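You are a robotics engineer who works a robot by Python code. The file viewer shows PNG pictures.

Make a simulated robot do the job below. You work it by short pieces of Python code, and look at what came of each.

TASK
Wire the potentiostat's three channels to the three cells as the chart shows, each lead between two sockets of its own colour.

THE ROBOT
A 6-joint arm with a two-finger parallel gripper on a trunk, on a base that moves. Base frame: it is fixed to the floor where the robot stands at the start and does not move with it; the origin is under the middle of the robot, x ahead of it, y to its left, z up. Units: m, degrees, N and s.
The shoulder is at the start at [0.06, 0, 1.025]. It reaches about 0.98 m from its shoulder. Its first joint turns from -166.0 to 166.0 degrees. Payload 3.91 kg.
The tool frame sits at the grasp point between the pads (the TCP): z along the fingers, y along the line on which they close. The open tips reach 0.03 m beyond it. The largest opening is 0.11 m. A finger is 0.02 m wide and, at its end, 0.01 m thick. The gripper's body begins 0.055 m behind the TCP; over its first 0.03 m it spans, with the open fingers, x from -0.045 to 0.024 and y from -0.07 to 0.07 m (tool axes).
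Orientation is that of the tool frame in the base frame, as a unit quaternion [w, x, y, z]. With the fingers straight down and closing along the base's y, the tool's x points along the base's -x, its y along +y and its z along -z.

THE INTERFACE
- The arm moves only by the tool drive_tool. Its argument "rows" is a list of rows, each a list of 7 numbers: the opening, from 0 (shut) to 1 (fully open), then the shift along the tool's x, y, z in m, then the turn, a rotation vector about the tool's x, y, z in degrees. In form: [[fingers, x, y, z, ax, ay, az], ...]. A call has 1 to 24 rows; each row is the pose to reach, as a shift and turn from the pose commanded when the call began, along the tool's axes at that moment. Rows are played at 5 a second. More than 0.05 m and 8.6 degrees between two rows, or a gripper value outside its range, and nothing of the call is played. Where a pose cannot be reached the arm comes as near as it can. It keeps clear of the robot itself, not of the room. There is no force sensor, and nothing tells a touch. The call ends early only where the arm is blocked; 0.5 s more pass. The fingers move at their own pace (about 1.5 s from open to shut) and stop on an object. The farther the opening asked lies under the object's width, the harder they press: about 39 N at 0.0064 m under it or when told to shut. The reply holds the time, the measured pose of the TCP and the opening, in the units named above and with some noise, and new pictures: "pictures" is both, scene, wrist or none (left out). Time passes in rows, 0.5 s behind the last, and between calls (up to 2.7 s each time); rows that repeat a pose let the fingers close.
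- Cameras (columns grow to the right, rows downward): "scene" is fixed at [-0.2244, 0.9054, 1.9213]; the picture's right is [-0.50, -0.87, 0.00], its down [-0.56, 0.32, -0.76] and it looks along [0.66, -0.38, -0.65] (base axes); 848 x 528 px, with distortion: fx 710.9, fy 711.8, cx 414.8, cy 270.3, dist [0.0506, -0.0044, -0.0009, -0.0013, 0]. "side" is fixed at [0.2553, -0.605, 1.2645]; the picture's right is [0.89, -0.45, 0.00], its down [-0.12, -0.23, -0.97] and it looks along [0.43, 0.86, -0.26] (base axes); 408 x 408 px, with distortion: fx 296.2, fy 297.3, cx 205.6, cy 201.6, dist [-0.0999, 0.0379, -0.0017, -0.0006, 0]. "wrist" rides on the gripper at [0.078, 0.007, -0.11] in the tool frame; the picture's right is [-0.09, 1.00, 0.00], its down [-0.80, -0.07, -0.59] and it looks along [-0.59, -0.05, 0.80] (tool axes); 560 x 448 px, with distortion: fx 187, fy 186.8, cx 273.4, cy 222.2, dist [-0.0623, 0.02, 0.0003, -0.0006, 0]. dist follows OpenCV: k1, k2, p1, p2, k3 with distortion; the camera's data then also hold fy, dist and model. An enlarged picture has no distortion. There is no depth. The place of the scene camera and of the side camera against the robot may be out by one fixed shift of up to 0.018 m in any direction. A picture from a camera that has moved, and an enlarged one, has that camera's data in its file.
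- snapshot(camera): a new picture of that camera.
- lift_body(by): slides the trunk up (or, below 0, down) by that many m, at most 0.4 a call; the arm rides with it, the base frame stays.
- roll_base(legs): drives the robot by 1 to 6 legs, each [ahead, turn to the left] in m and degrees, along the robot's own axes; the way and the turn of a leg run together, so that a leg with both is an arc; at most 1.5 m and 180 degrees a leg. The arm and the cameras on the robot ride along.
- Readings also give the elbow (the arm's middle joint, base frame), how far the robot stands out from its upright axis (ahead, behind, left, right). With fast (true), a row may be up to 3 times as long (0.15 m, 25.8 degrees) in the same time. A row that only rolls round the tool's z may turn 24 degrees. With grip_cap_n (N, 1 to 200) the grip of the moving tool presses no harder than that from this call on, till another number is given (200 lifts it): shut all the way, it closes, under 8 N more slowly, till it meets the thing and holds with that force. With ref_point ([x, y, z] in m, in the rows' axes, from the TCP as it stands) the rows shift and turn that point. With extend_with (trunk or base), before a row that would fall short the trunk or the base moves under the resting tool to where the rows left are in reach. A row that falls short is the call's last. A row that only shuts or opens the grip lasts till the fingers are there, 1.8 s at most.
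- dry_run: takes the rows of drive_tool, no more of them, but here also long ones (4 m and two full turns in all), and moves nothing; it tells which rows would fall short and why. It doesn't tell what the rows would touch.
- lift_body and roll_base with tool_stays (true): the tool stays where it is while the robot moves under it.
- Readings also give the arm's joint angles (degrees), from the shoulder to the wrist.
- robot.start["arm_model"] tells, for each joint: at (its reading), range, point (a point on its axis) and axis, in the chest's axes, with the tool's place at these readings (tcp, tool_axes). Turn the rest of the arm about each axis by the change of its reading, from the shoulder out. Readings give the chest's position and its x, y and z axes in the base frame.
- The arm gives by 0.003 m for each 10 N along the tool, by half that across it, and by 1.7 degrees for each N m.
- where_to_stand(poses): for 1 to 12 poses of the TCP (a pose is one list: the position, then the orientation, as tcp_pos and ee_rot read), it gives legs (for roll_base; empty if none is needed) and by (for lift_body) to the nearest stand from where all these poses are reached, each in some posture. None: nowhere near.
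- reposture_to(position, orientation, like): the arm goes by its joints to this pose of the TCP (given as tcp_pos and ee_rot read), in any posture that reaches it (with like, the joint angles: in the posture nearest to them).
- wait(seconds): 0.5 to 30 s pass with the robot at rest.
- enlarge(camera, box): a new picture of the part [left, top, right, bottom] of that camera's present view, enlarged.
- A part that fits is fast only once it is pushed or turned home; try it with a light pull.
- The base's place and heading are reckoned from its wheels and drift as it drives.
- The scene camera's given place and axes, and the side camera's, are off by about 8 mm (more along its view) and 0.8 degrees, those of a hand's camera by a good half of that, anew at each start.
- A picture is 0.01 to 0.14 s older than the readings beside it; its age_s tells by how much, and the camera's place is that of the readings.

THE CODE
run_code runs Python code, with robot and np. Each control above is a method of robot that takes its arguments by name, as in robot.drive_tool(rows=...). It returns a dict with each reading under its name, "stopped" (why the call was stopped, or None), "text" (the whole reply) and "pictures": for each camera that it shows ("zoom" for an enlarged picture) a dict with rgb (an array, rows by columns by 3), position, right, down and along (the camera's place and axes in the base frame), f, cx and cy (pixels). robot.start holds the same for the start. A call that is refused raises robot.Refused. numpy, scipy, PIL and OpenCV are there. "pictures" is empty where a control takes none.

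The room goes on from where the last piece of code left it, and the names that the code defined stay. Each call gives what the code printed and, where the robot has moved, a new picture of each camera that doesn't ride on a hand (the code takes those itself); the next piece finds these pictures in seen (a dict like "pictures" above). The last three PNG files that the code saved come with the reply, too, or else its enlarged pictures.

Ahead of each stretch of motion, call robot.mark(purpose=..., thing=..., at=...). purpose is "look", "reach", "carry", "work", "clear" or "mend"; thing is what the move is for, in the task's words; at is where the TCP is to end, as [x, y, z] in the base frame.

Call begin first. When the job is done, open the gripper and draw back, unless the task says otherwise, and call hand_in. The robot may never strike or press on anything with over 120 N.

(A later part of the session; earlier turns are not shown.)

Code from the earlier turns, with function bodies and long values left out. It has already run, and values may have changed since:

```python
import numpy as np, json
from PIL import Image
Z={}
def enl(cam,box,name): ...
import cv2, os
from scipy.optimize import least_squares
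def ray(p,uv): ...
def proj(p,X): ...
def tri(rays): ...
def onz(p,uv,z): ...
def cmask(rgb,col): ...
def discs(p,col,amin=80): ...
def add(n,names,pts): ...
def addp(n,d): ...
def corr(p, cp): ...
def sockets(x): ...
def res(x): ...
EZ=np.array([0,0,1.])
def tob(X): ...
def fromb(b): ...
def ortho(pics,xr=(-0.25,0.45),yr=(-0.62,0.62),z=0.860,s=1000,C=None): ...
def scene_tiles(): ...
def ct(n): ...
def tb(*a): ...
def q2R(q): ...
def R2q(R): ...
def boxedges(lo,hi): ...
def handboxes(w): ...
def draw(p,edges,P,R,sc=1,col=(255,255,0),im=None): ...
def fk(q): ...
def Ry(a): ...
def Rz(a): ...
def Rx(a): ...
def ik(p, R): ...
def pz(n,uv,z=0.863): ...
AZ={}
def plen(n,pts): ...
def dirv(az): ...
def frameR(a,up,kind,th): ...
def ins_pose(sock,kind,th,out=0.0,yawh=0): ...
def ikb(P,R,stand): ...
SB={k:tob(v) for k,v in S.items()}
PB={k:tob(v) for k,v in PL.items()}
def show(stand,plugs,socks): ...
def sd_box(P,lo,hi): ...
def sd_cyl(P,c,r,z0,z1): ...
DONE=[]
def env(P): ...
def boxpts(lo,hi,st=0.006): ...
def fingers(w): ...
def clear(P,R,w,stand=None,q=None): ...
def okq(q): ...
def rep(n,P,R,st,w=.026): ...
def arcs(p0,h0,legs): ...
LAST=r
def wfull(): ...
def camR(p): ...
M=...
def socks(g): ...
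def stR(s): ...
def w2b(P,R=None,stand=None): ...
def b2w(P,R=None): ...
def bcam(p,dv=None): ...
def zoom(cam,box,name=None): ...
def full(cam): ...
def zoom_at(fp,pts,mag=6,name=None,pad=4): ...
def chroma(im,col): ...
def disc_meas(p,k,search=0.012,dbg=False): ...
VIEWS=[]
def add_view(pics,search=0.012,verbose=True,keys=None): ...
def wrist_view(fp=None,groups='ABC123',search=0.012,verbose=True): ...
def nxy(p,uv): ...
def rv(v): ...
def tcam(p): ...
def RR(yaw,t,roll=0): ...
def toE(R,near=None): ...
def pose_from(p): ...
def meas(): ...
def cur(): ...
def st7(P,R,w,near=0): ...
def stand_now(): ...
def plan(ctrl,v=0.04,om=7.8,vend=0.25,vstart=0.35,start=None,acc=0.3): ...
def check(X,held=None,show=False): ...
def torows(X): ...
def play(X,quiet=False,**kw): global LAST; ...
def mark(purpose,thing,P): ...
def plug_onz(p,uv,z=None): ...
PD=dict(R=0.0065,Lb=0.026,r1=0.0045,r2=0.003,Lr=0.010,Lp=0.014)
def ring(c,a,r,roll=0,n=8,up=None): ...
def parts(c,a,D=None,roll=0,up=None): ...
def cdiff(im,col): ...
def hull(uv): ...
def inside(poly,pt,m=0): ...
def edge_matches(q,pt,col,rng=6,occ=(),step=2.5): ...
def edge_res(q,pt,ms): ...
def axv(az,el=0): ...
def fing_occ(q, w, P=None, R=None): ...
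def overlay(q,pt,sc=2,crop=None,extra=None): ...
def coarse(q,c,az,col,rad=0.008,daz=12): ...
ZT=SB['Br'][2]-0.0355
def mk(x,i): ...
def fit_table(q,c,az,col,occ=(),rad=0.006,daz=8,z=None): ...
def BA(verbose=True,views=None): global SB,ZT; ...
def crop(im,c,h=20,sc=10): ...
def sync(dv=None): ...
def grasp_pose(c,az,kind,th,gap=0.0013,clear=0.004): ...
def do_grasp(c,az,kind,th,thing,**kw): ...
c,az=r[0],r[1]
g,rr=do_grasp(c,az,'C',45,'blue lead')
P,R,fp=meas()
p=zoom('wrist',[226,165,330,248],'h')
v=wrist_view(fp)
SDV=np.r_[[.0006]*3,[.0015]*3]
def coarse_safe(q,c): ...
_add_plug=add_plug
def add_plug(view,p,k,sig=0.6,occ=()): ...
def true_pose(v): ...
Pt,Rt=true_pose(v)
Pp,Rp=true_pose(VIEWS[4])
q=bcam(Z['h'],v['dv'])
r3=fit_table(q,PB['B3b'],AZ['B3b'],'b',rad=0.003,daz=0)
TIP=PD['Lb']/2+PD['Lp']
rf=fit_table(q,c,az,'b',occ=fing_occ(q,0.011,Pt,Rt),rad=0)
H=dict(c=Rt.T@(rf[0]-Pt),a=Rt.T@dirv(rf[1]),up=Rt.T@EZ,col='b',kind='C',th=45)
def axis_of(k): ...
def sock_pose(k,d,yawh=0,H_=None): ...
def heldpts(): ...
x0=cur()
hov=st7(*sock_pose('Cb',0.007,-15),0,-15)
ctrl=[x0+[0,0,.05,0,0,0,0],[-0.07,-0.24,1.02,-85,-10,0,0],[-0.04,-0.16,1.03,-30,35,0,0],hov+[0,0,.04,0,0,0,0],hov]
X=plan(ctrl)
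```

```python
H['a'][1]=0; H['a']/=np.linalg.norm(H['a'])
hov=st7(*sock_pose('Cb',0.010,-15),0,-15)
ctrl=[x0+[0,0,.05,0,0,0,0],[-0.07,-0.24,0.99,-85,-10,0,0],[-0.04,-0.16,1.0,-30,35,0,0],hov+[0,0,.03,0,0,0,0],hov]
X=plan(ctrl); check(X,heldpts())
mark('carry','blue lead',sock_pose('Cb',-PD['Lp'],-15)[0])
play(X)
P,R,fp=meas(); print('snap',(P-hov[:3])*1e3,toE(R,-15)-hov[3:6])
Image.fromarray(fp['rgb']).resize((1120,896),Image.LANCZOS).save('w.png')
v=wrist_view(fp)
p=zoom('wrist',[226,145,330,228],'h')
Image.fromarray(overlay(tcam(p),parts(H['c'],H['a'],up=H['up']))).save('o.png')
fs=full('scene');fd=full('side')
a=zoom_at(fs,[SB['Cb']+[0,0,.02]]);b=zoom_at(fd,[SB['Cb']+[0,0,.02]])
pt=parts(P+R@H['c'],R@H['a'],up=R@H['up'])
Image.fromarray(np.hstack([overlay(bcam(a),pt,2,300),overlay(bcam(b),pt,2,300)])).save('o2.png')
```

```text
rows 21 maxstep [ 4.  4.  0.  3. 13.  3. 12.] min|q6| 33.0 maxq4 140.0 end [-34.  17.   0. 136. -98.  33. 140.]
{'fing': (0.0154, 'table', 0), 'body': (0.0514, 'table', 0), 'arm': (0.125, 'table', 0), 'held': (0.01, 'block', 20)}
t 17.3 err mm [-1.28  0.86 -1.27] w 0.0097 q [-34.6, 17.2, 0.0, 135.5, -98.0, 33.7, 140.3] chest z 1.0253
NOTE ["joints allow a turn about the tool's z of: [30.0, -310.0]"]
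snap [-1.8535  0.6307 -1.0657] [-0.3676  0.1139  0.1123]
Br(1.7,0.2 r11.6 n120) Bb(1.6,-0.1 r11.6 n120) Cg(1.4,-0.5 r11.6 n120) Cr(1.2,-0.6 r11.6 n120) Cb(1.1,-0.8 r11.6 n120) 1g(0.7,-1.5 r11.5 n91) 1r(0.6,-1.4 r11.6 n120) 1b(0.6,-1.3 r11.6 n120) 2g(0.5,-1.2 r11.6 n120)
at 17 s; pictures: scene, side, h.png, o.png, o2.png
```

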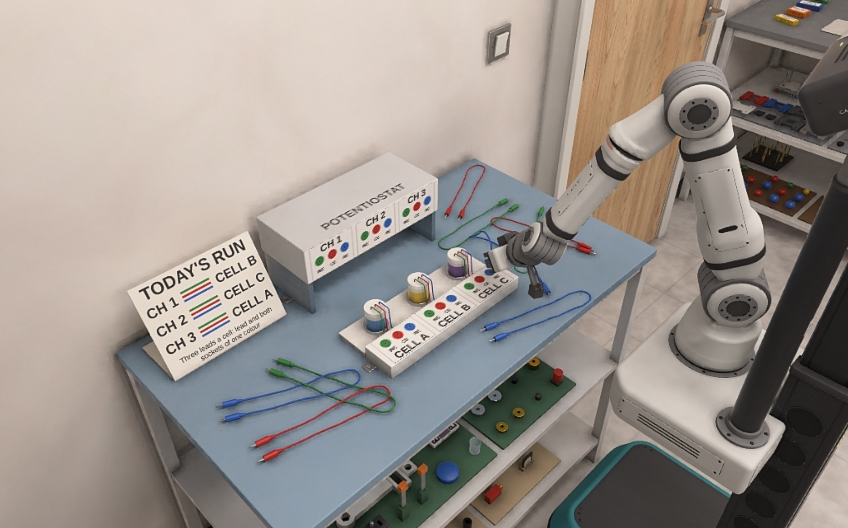

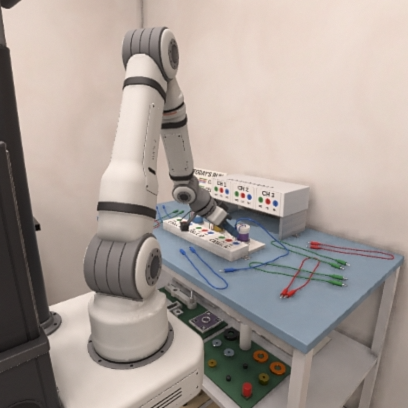

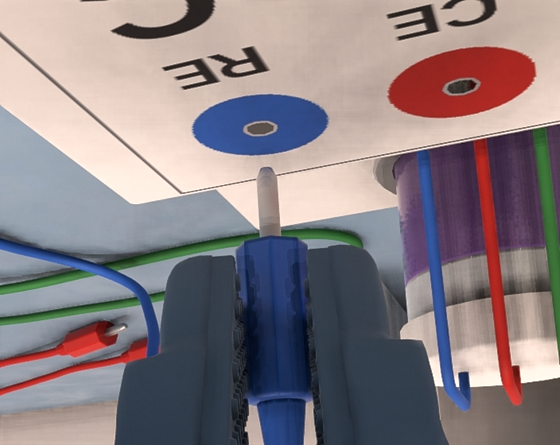

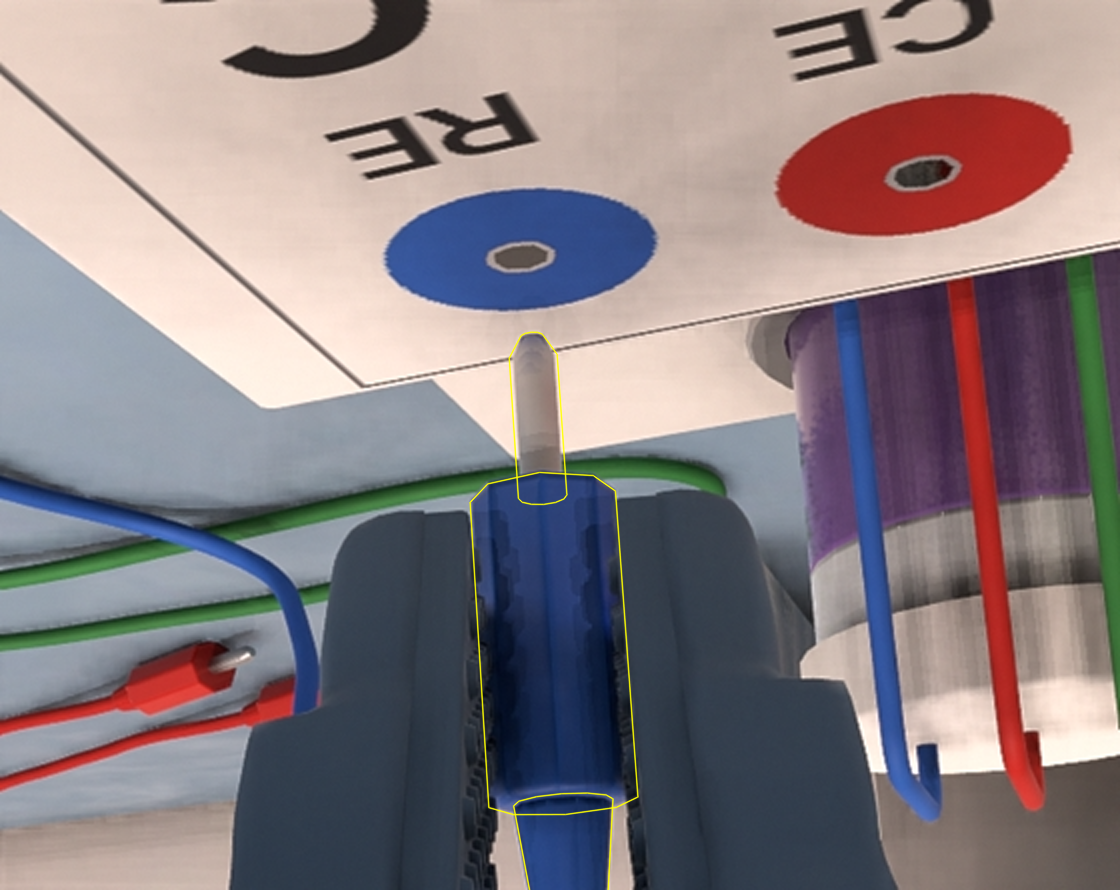

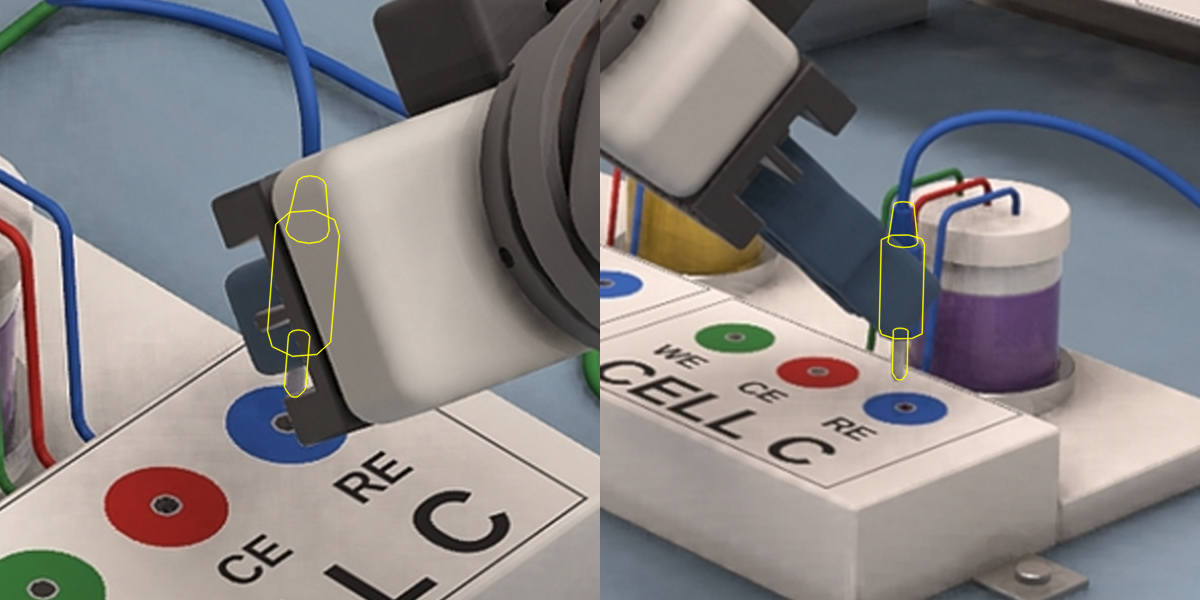

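```python
BA()
Pt,Rt=true_pose(v)
def report(k,Pt,Rt):
    tip=Pt+Rt@(H['c']+H['a']*TIP); print(k,'tip-socket mm',((tip-SB[k])*1e3).round(2),'axis',(Rt@H['a']).round(4)); return tip
tip=report('Cb',Pt,Rt)
def local_fix(p,ks):
    "fixed camera picture, shifted so that near sockets fit"
    q=bcam(p); d=[]
    for k in ks:
        uv=proj(q,SB[k]); h,w=p['rgb'].shape[:2]
        if not(0<uv[0]<w and 0<uv[1]<h): continue
        m=disc_meas(p,k,0.003)
        if m: d.append(m['xy']*p['f']+[p['cx'],p['cy']]-uv)
    if d: dd=np.median(d,0); q['cx']+=dd[0]; q['cy']+=dd[1]; print(p['cam'],'shift px',dd.round(2),len(d))
    return q
pt=parts(Pt+Rt@H['c'],Rt@H['a'],up=Rt@H['up'])
qa=local_fix(a,['Cg','Cr','Cb','Bb']); qb=local_fix(b,['Cg','Cr','Cb','Bb'])
def raw(q,X,sc,h):
    c=np.round(proj(q,X)).astype(int); im=np.pad(q['rgb'],((h,h),(h,h),(0,0)))[c[1]:c[1]+2*h,c[0]:c[0]+2*h]
    q2=dict(q); q2['rgb']=im; q2['cx']=q['cx']-c[0]+h; q2['cy']=q['cy']-c[1]+h; return q2
def marks(q,Xs,sc):
    im=np.ascontiguousarray(cv2.resize(q['rgb'],None,fx=sc,fy=sc,interpolation=cv2.INTER_CUBIC))
    for X_ in Xs:
        u=(proj(q,X_)+.5)*sc-.5; cv2.circle(im,tuple(np.round(u*16).astype(int).tolist()),24,(255,255,0),-1,cv2.LINE_AA,4)
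    return im
aw=Rt@H['a']; line=[tip-aw*s for s in (0,.005,.01,.014,.02,.04,.045,.05)]+[SB['Cb']]
Image.fromarray(np.hstack([marks(raw(qa,tip,1,45),line,7),marks(raw(qb,tip+[0,0,.02],1,63),line,5)])).save('o.png')
```

```text
rms 0.35 max 1.8 stand [718.43 304.31 218.7 ] [0.49 0.4  1.18] zp 854.61 0.51
geo [ 34.   124.98 885.03 199.85  -0.05 984.17] [0.03 0.09 0.5  0.19 0.09 0.53]
wrist [-3.78 -0.92  0.46 10.17  3.98 -0.4 ] [0.16 0.27 0.45 1.02 0.89 0.9 ] fin [ 9.69 29.76  0.47]
last dv [array([0.03, 0.27, 0.19, 0.17, 0.55, 0.51]), array([ 0.18, -0.15, -0.29, -0.21,  0.5 , -1.16])]
Cb tip-socket mm [-1.96  1.08  8.51] axis [ 0.0018 -0.0002 -1.    ]
scene shift px [ 0.2  -0.16] 4
side shift px [0.34 0.23] 4
at 17 s; pictures: o.png
```

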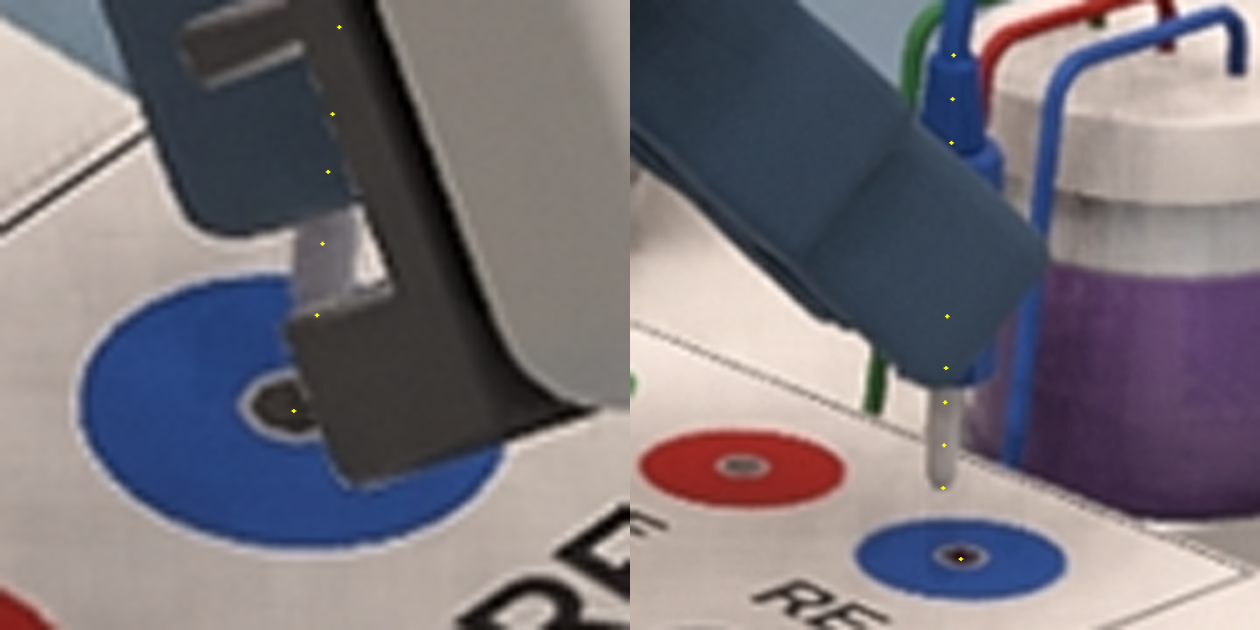

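```python
def rel(offs,ws=None,**kw):
    x0=cur(); X=np.array([np.r_[x0[:3]+o,x0[3:6],x0[6] if ws is None else ws[i]] for i,o in enumerate(offs)]); return play(X,**kw)
def pnp_view(fp,groups,verbose=False):
    "true hand pose from the sockets in the wrist picture, with the reading as prior"
    v=wrist_view(fp,groups,0.006,verbose)
    if v is None or not v['ms']:
        P,R=pose_from(fp); return (*w2b(P,R),None)
    p=dict(cam='wrist',stand=v['stand'],position=v['pos'],right=v['R'][:,0],down=v['R'][:,1],along=v['R'][:,2])
    ks=list(v['ms']); W=np.array([SB[k] for k in ks]); xy=np.array([v['ms'][k]['xy'] for k in ks]); sg=np.array([v['ms'][k]['sig'] for k in ks])
    def f(dv):
        q=bcam(p,dv); c=(W-q['position'])@camR(q); return np.r_[((c[:,:2]/c[:,2:]-xy)/np.hypot(sg,0.00004/c[:,2])[:,None]).ravel(),dv/SDV]
    s=least_squares(f,np.zeros(6),x_scale=1e-3,loss='soft_l1',f_scale=2); v['dv']=s.x
    print('pnp',ks,'dv',(s.x*1e3).round(2),'res %.2f'%np.abs(s.fun[:-6]).max())
    return (*true_pose(v),v)
e=SB['Cb']-tip
mark('carry','blue lead',sock_pose('Cb',-PD['Lp'],-15)[0])
rel([np.r_[e[:2]*.8,-0.003],np.r_[e[:2],-0.0058],np.r_[e[:2],-0.0065]])
fp=full('wrist'); Pt,Rt,v=pnp_view(fp,'BC12'); tip=report('Cb',Pt,Rt)
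p=zoom('wrist',[226,145,330,228]); Image.fromarray(overlay(tcam(p),parts(H['c'],H['a'],up=H['up']),2,300)).save('o.png')
```

```text
t 18.2 err mm [ 1.05 -0.44 -0.97] w 0.0097 q [-34.2, 18.2, 0.0, 135.3, -99.5, 33.6, 141.7] chest z 1.0253
NOTE ["joints allow a turn about the tool's z of: [30.0, -310.0]"]
pnp ['Br', 'Bb', 'Cg', 'Cr', 'Cb', '1g', '1r', '1b', '2g'] dv [-0.44 -0.36 -0.22 -0.31 -1.3   0.18] res 0.28
Cb tip-socket mm [1.25 0.42 2.88] axis [ 0.0019 -0.0004 -1.    ]
at 18 s; pictures: scene, side, o.png
```

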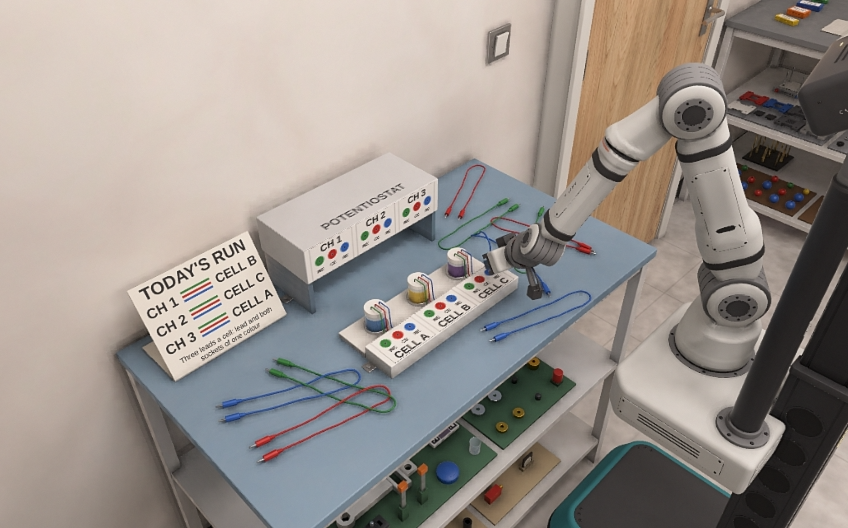

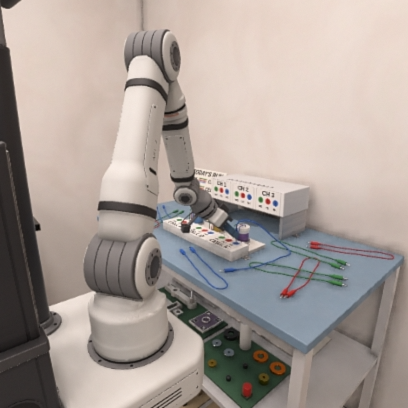

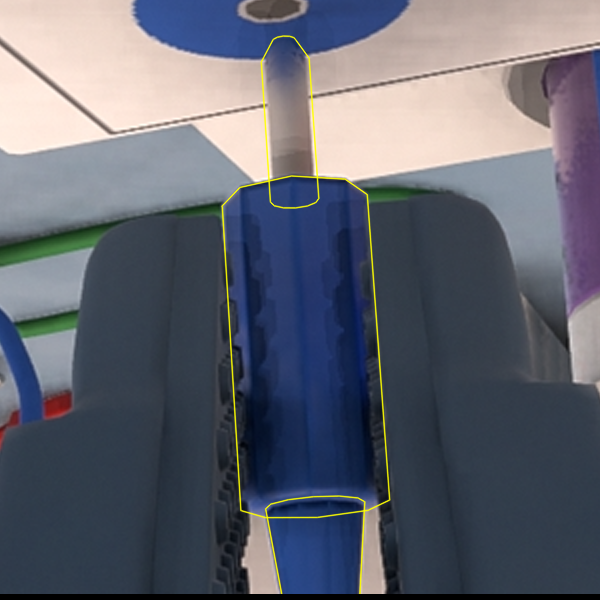

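```python
LAST=robot.wait(seconds=0.5); print(LAST['time'],(w2b(LAST['tcp_pos'])-cur()[:3])*1e3,LAST['joint angles'],LAST['chest position'])
fp=full('wrist'); Pt,Rt,v=pnp_view(fp,'BC12'); tip=report('Cb',Pt,Rt)
fd=full('side'); b=zoom_at(fd,[SB['Cb']+[0,0,.02]]); qb=local_fix(b,['Cg','Cr','Cb','Bb'])
aw=Rt@H['a']; line=[tip-aw*s for s in (0,.005,.01,.014,.02,.04,.045,.05)]+[SB['Cb']]
Image.fromarray(marks(raw(qb,tip+[0,0,.02],1,63),line,5)).save('o.png')
```

```text
18.7 [ 0.8087 -0.5944 -1.1689] [-34.2, 18.3, 0.0, 135.3, -99.6, 33.6, 141.8] [0.286, -0.1219, 1.0252]
pnp ['Br', 'Bb', 'Cg', 'Cr', 'Cb', '1g', '1r', '1b', '2g'] dv [-0.42 -0.42 -0.2  -0.29 -1.34  0.23] res 0.34
Cb tip-socket mm [1.02 0.28 2.6 ] axis [ 0.0018 -0.0004 -1.    ]
side shift px [0.33 0.22] 4
at 19 s; pictures: scene, side, o.png
```

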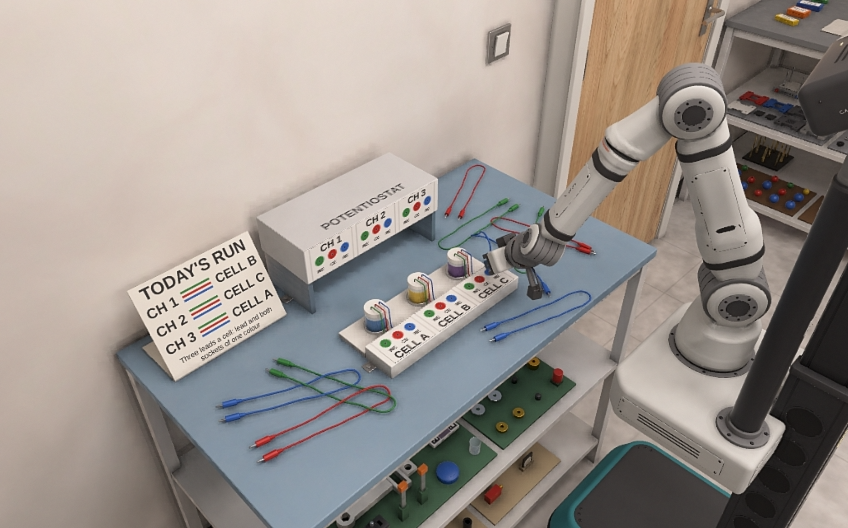

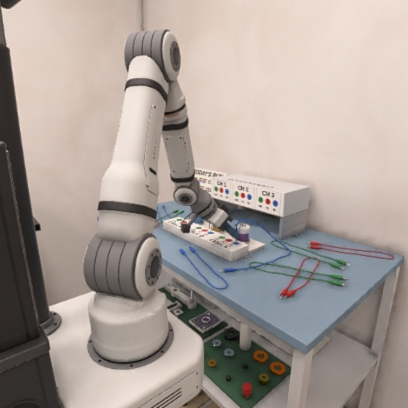

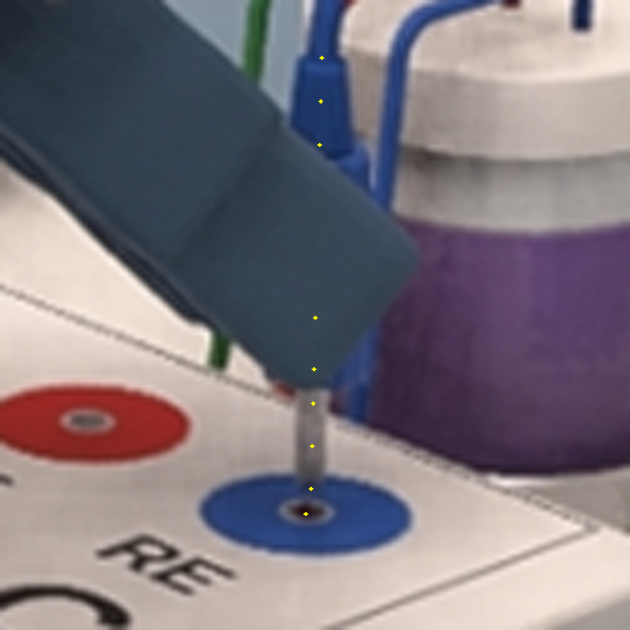

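```python
e=SB['Cb']-tip
mark('work','blue lead',sock_pose('Cb',-PD['Lp'],-15)[0])
rel([np.r_[e[:2],-0.0008],np.r_[e[:2],-0.002],np.r_[e[:2],-0.004],np.r_[e[:2],-0.0066]])
def look(k,groups,side=True,scene=False):
    fp=full('wrist'); Pt,Rt,v=pnp_view(fp,groups); tip=report(k,Pt,Rt)
    t=tcam(fp); uv=proj(t,H['c']+H['a']*0.008); p=zoom('wrist',[uv[0]-46,uv[1]-38,uv[0]+47,uv[1]+37]); Z['held']=p
    ims=[overlay(tcam(p),parts(H['c'],H['a'],up=H['up']),1.4,315,extra=Rt.T@(SB[k]-Pt))]
    aw=Rt@H['a']; line=[tip-aw*s for s in (0,.005,.01,.014,.02,.04,.045,.05)]+[SB[k]]
    for cam,on,h,sc in (('side',side,63,5),('scene',scene,105,3)):
        if not on: continue
        b=zoom_at(full(cam),[SB[k]-aw*.015]); qb=local_fix(b,[j for j in SB if np.linalg.norm(SB[j]-SB[k])<0.13 and j not in DONE and j!=k])
        ims.append(marks(raw(qb,SB[k]-aw*.02,1,h),line,sc))
    Image.fromarray(np.hstack([i[:630,:630] for i in ims])).save('o.png'); return Pt,Rt,tip
def overlay(q,pt,sc=2,crop=None,extra=None):
    im=np.ascontiguousarray(cv2.resize(q['rgb'],None,fx=sc,fy=sc,interpolation=cv2.INTER_CUBIC)); allp=[]
    for k in ('body','rel','pin'):
        uv=proj(q,pt[k]); allp.append(uv); uv=(uv[hull(uv)]+.5)*sc-.5
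        cv2.polylines(im,[np.round(uv*16).astype(np.int32)],True,(255,255,0),1,cv2.LINE_AA,4)
    if extra is not None:
        for x in np.atleast_2d(proj(q,extra)): cv2.drawMarker(im,tuple(np.round((x+.5)*sc-.5).astype(int).tolist()),(0,255,255),cv2.MARKER_CROSS,9,1)
    if crop:
        c=(np.vstack(allp).mean(0)*sc).astype(int); im=np.pad(im,((crop,crop),(crop,crop),(0,0)))
        c=np.clip(c,0,np.array(im.shape[1::-1])-2*crop); im=im[c[1]:c[1]+2*crop,c[0]:c[0]+2*crop]
    return im
Pt,Rt,tip=look('Cb','BC12')
```

```text
t 19.8 err mm [-0.05  0.92  1.73] w 0.0097 q [-34.2, 19.1, 0.0, 135.6, -101.4, 33.9, 144.0] chest z 1.0253
NOTE ["joints allow a turn about the tool's z of: [30.0, -310.0]"]
pnp ['Br', 'Bb', 'Cg', 'Cr', 'Cb', '1g', '1r', '1b', '2g'] dv [ 0.38 -1.77 -0.43 -0.06  0.23 -0.09] res 0.39
Cb tip-socket mm [ 0.27 -0.12 -3.16] axis [ 0.0034  0.0007 -1.    ]
side shift px [ 0.37 -0.02] 3
at 20 s; pictures: scene, side, o.png
```

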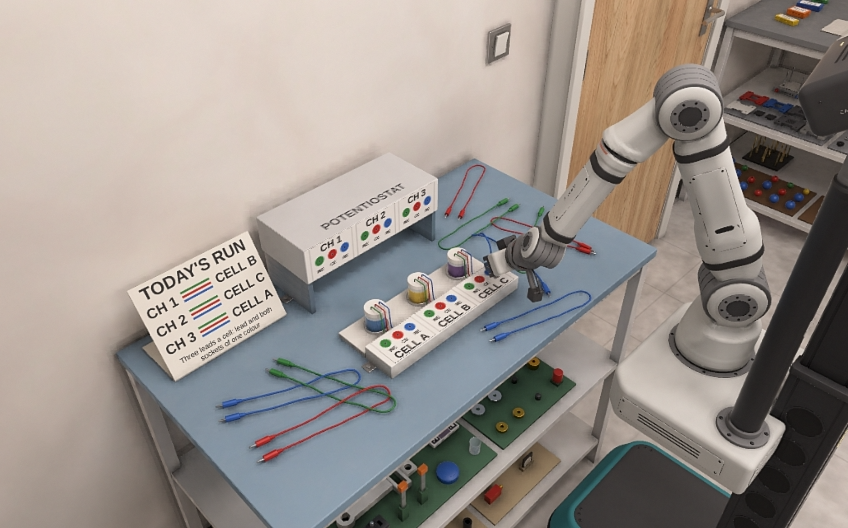

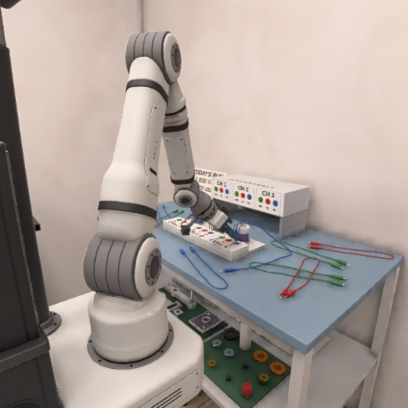

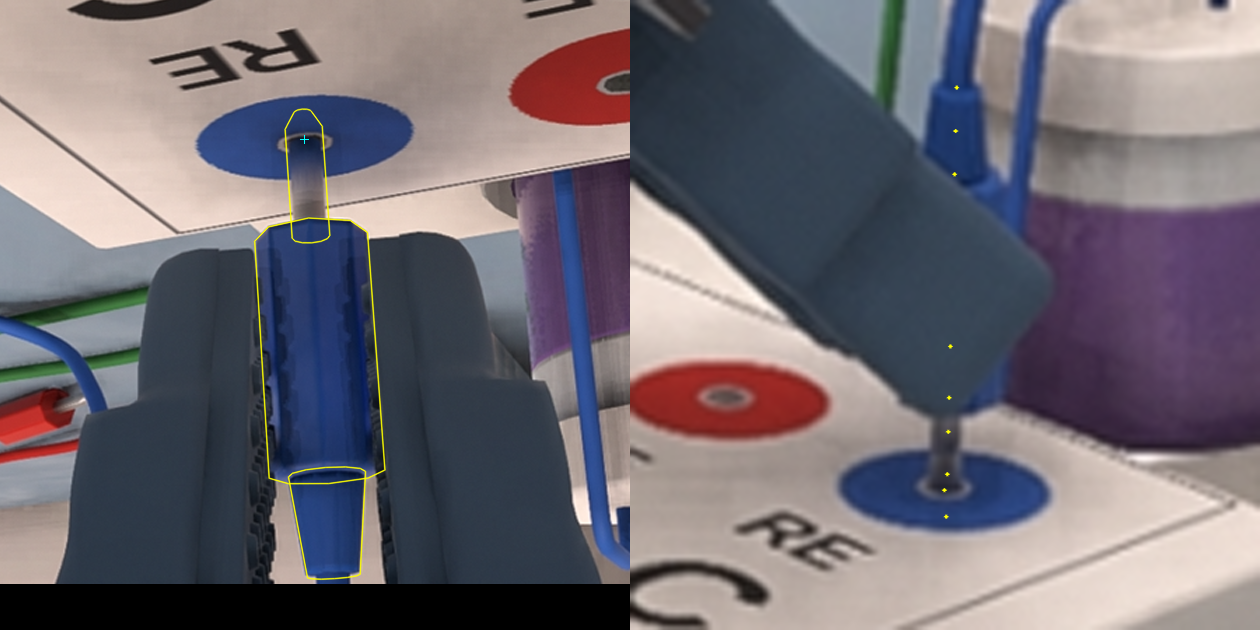

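```python
SDV=np.r_[[.0008]*3,[.0012]*3]
rel([[0,0,-0.003],[0,0,-0.0065],[0,0,-0.0095],[0,0,-0.0115],[0,0,-0.0122]])
Pt,Rt,tip=look('Cb','BC12')
```

```text
t 21.1 err mm [ 1.28 -0.5   4.33] w 0.0097 q [-34.3, 20.5, 0.0, 135.9, -104.2, 34.5, 147.3] chest z 1.0244
NOTE ["joints allow a turn about the tool's z of: [20.0, -320.0]"]
pnp ['Br', 'Bb', 'Cg', 'Cr', 'Cb', '1g', '1r', '1b', '2g'] dv [ 1.08 -0.9   0.36  0.31 -0.29 -1.2 ] res 0.24
Cb tip-socket mm [  0.34  -0.1  -12.01] axis [ 0.01   -0.001  -0.9999]
side shift px [ 0.36 -0.02] 3
at 21 s; pictures: scene, side, o.png
```

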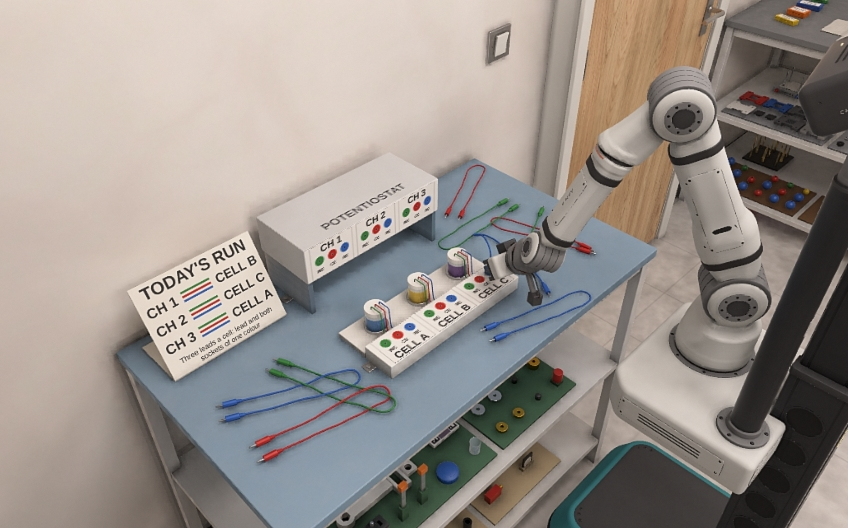

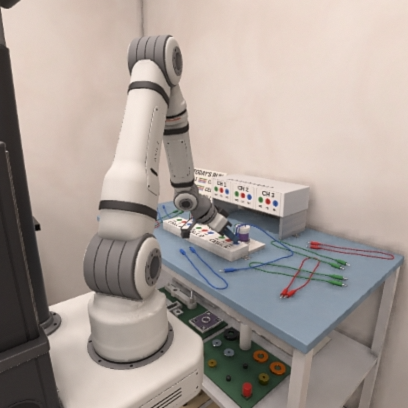

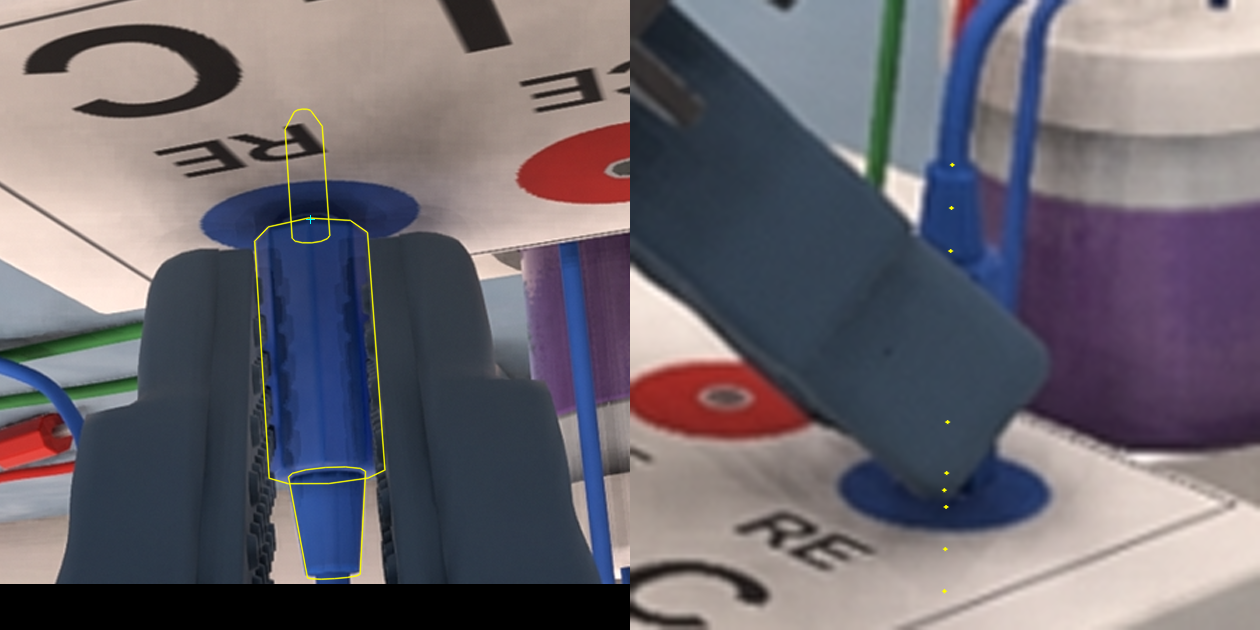

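```python
rel([[0,0,-0.0018],[0,0,-0.003]])
Pt,Rt,tip=look('Cb','BC12')
```

```text
t 21.8 err mm [0.97 0.9  4.73] w 0.0097 q [-34.4, 21.0, 0.0, 136.0, -104.9, 35.0, 148.3] chest z 1.0246
NOTE ["joints allow a turn about the tool's z of: [20.0, -320.0]"]
pnp ['Br', 'Bb', 'Cg', 'Cr', '1g', '1r', '1b', '2g'] dv [-0.11 -1.04 -1.12  0.54 -0.35 -0.13] res 0.28
Cb tip-socket mm [  0.32  -0.09 -13.79] axis [ 0.0144 -0.0021 -0.9999]
side shift px [ 0.37 -0.01] 3
at 22 s; pictures: scene, side, o.png
```

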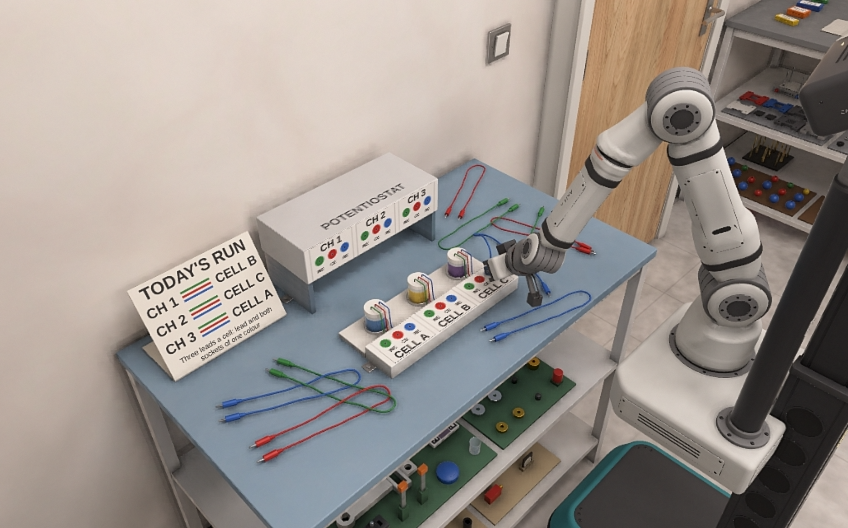

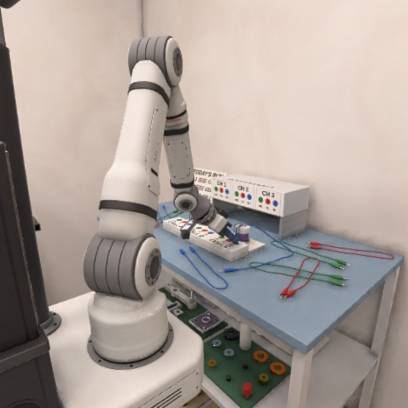

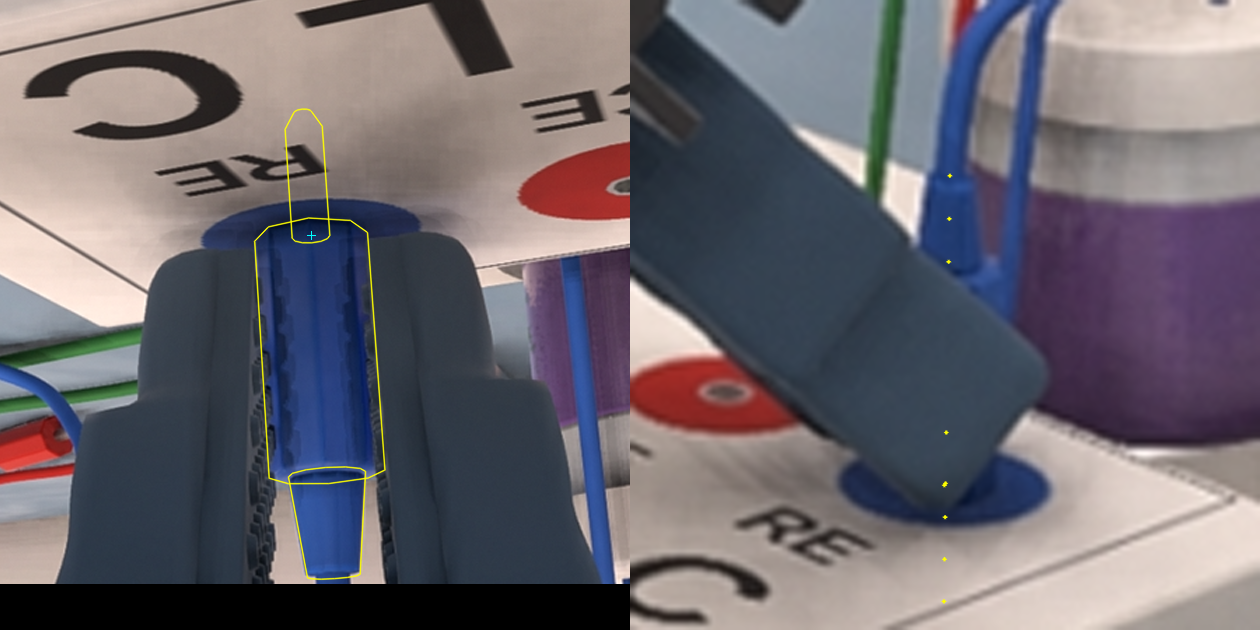

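```python
rel([[0,0,-0.0015]])
Pt,Rt,tip=look('Cb','BC12')
```

```text
t 22.2 err mm [0.87 0.92 6.23] w 0.0097 q [-34.5, 21.1, 0.0, 136.0, -105.1, 35.2, 148.5] chest z 1.0246
NOTE ["joints allow a turn about the tool's z of: [20.0, -320.0]"]
pnp ['Br', 'Bb', 'Cg', 'Cr', '1g', '1r', '1b', '2g'] dv [-0.14  0.16 -0.09  0.16 -0.3  -1.34] res 0.27
Cb tip-socket mm [  0.37  -0.09 -13.82] axis [ 0.0171 -0.003  -0.9998]
side shift px [ 0.36 -0.01] 3
at 22 s; pictures: scene, side, o.png
```

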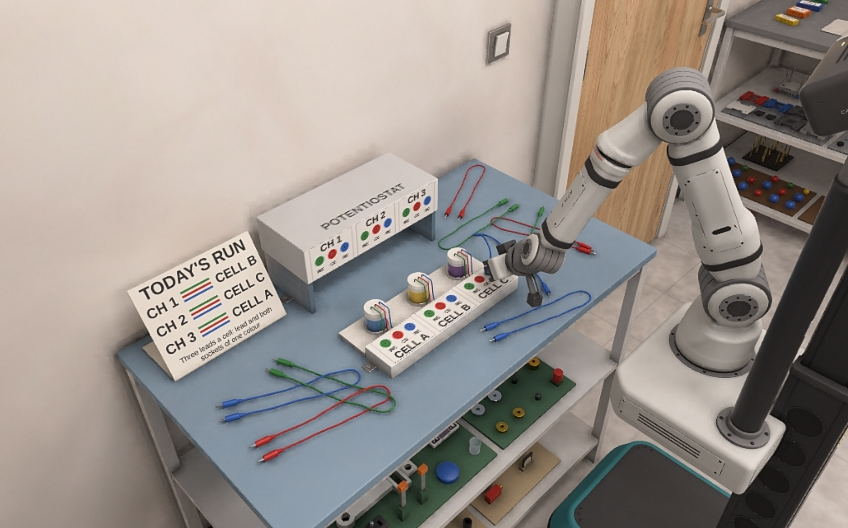

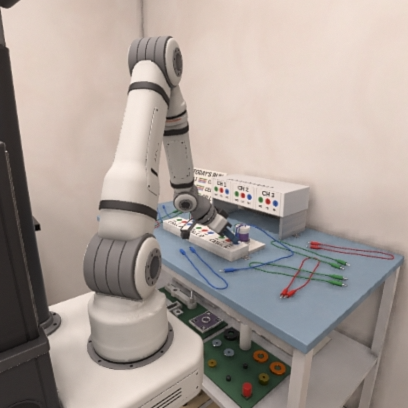

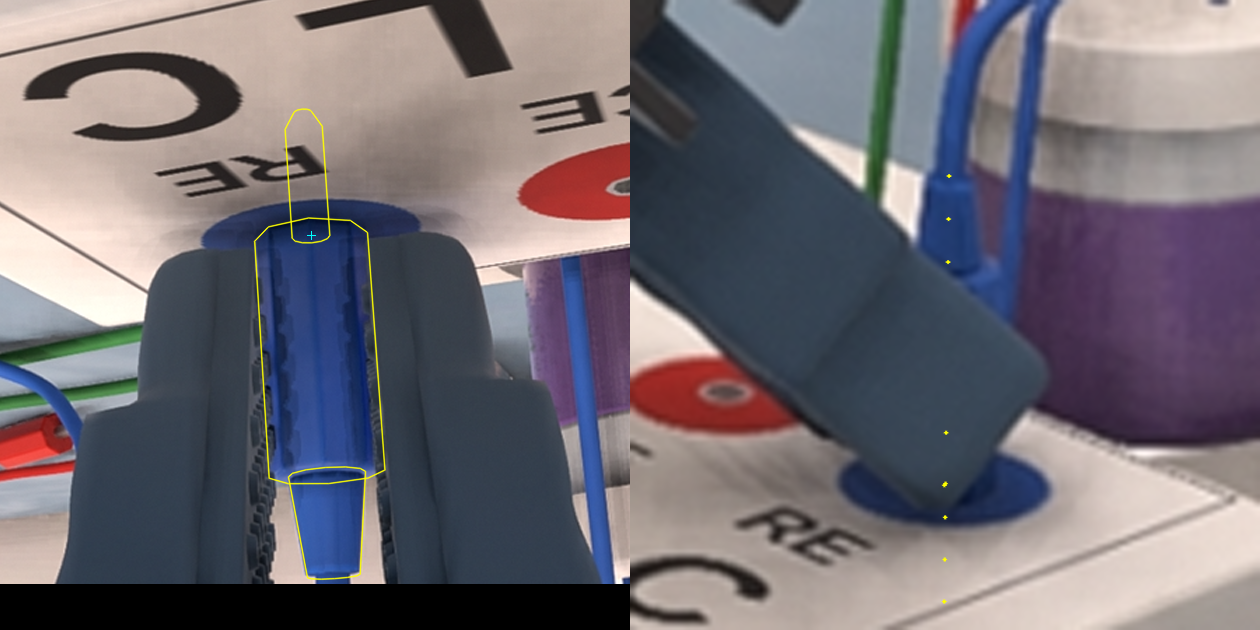

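```python
rel([[0,0,0.004],[0,0,0.007],[0,0,0.0082]])
Pt,Rt,tip=look('Cb','BC12')
fs=full('scene'); zoom('scene',[430,170,660,315],'o2')
```

```text
t 23.0 err mm [ 0.62  1.18 -1.47] w 0.0097 q [-34.2, 20.5, 0.0, 135.7, -103.3, 34.0, 146.3] chest z 1.0245
NOTE ["joints allow a turn about the tool's z of: [20.0, -320.0]"]
pnp ['Br', 'Bb', 'Cg', 'Cr', 'Cb', '1g', '1r', '1b', '2g'] dv [ 0.19 -1.4  -0.95  0.15 -0.98  0.15] res 0.80
Cb tip-socket mm [  0.23  -0.07 -13.82] axis [-0.0008  0.0002 -1.    ]
side shift px [0.37 0.15] 3
at 23 s; pictures: scene, side, o.png, o2.png
```

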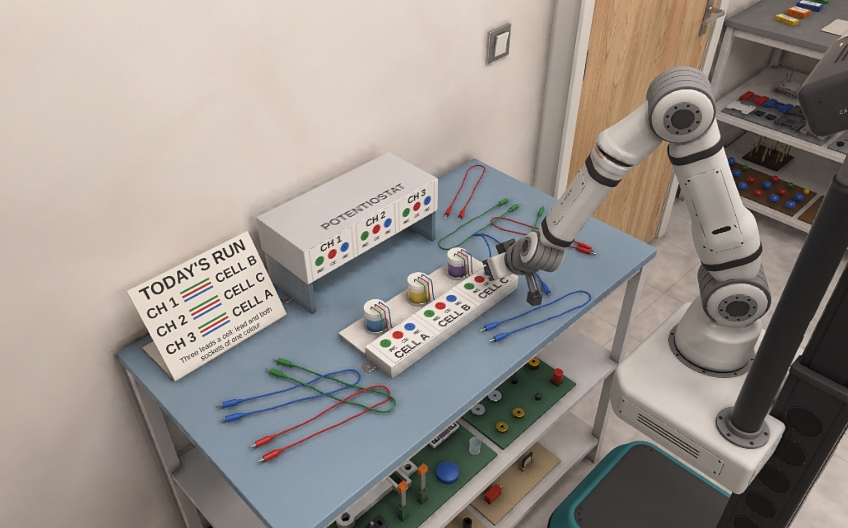

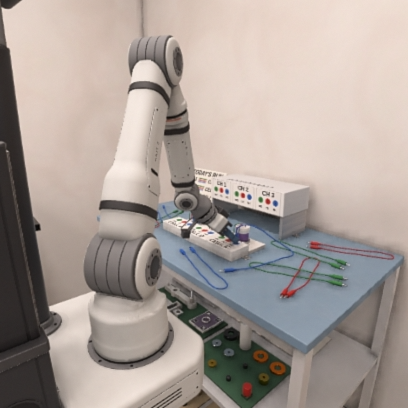

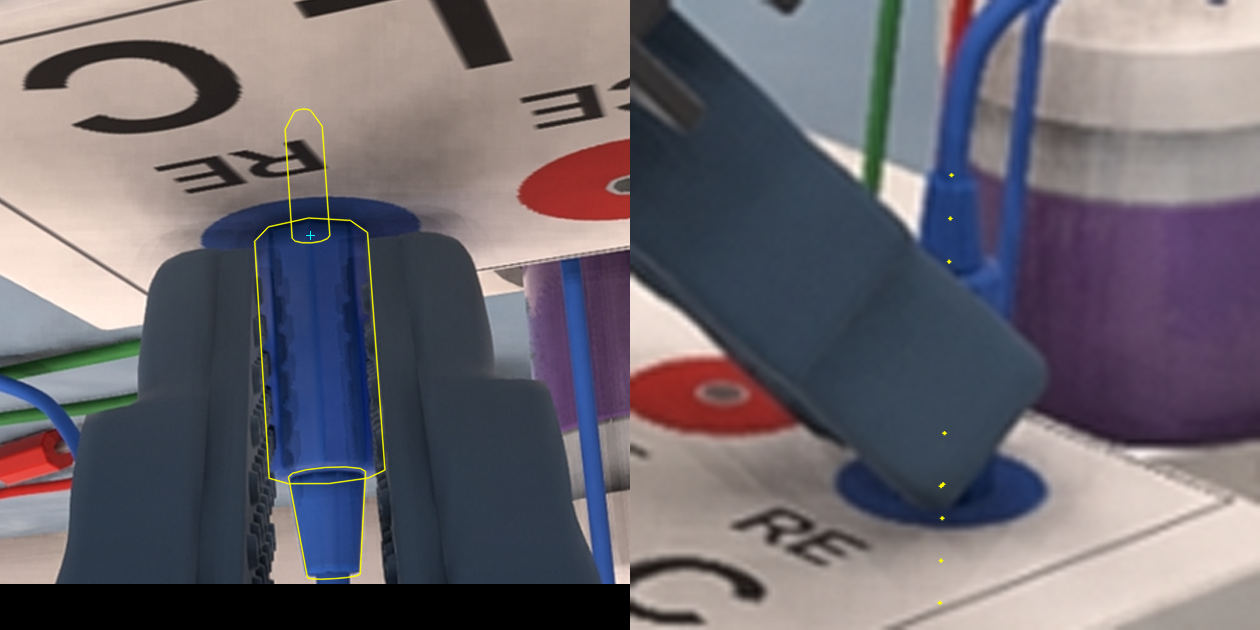

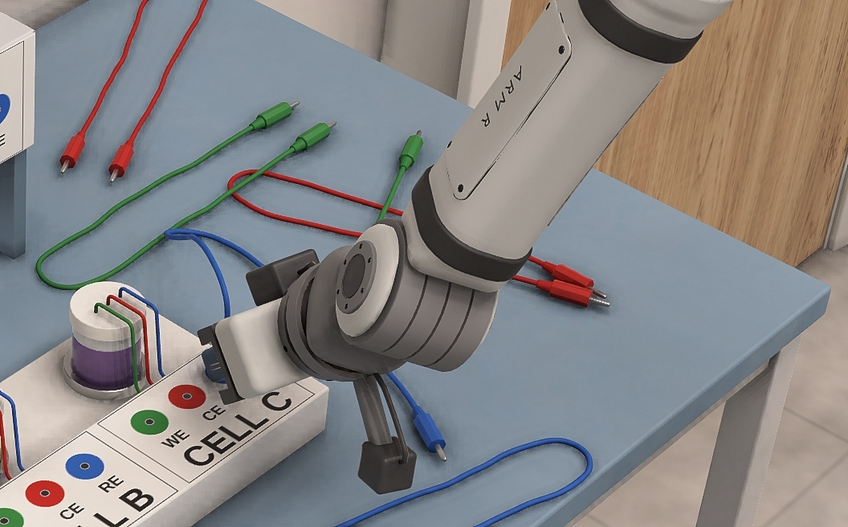

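```python
fs=full('scene'); fd=full('side')
a=zoom('scene',[490,215,630,305],'o1'); b=zoom('side',[210,225,350,320],'o2')
Image.fromarray(cv2.resize(b['rgb'],None,fx=2,fy=2,interpolation=cv2.INTER_CUBIC)).save('o2.png')
def orthob(qs,xr=(-0.22,0.42),yr=(-0.57,0.57),z=None,s=1100):
    z=ZT+0.004 if z is None else z
    xs=np.arange(xr[1],xr[0],-1/s); ys=np.arange(yr[1],yr[0],-1/s); Xb,Yb=np.meshgrid(xs,ys,indexing='ij')
    W=np.stack([Xb,Yb,np.full_like(Xb,z)],-1); out=np.zeros(Xb.shape+(3,),np.uint8)
    for q in qs:
        uv=proj(q,W.reshape(-1,3)).reshape(Xb.shape+(2,)).astype(np.float32); h,w=q['rgb'].shape[:2]; d=W-q['position']
        ok=(uv[...,0]>=0)&(uv[...,0]<w-1)&(uv[...,1]>=0)&(uv[...,1]<h-1)&((d@q['along'])/np.linalg.norm(d,axis=2)>0.4)
        im=cv2.remap(q['rgb'],uv[...,0],uv[...,1],cv2.INTER_LINEAR); out[ok]=im[ok]
    out=np.ascontiguousarray(out); st=0.1 if s<1500 else 0.05
    for gx in np.arange(-0.3,0.5,st):
        r=int(round((xr[1]-gx)*s))
        if 0<=r<out.shape[0]: out[r,::5]=0; cv2.putText(out,'%.2f'%gx,(2,r-2),0,0.45,(0,0,0),1)
    for gy in np.arange(-0.7,0.7,st):
        c=int(round((yr[1]-gy)*s))
        if 0<=c<out.shape[1]: out[::5,c]=0; cv2.putText(out,'%.2f'%gy,(c+2,12),0,0.45,(0,0,0),1)
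    return out
Image.fromarray(np.hstack([orthob([bcam(a)],(-.2,.1),(-.52,-.18),s=2000),orthob([bcam(b)],(-.2,.1),(-.52,-.18),s=2000)])).save('o3.png')
```

```text
at 23 s; pictures: o1.png, o2.png, o3.png
```

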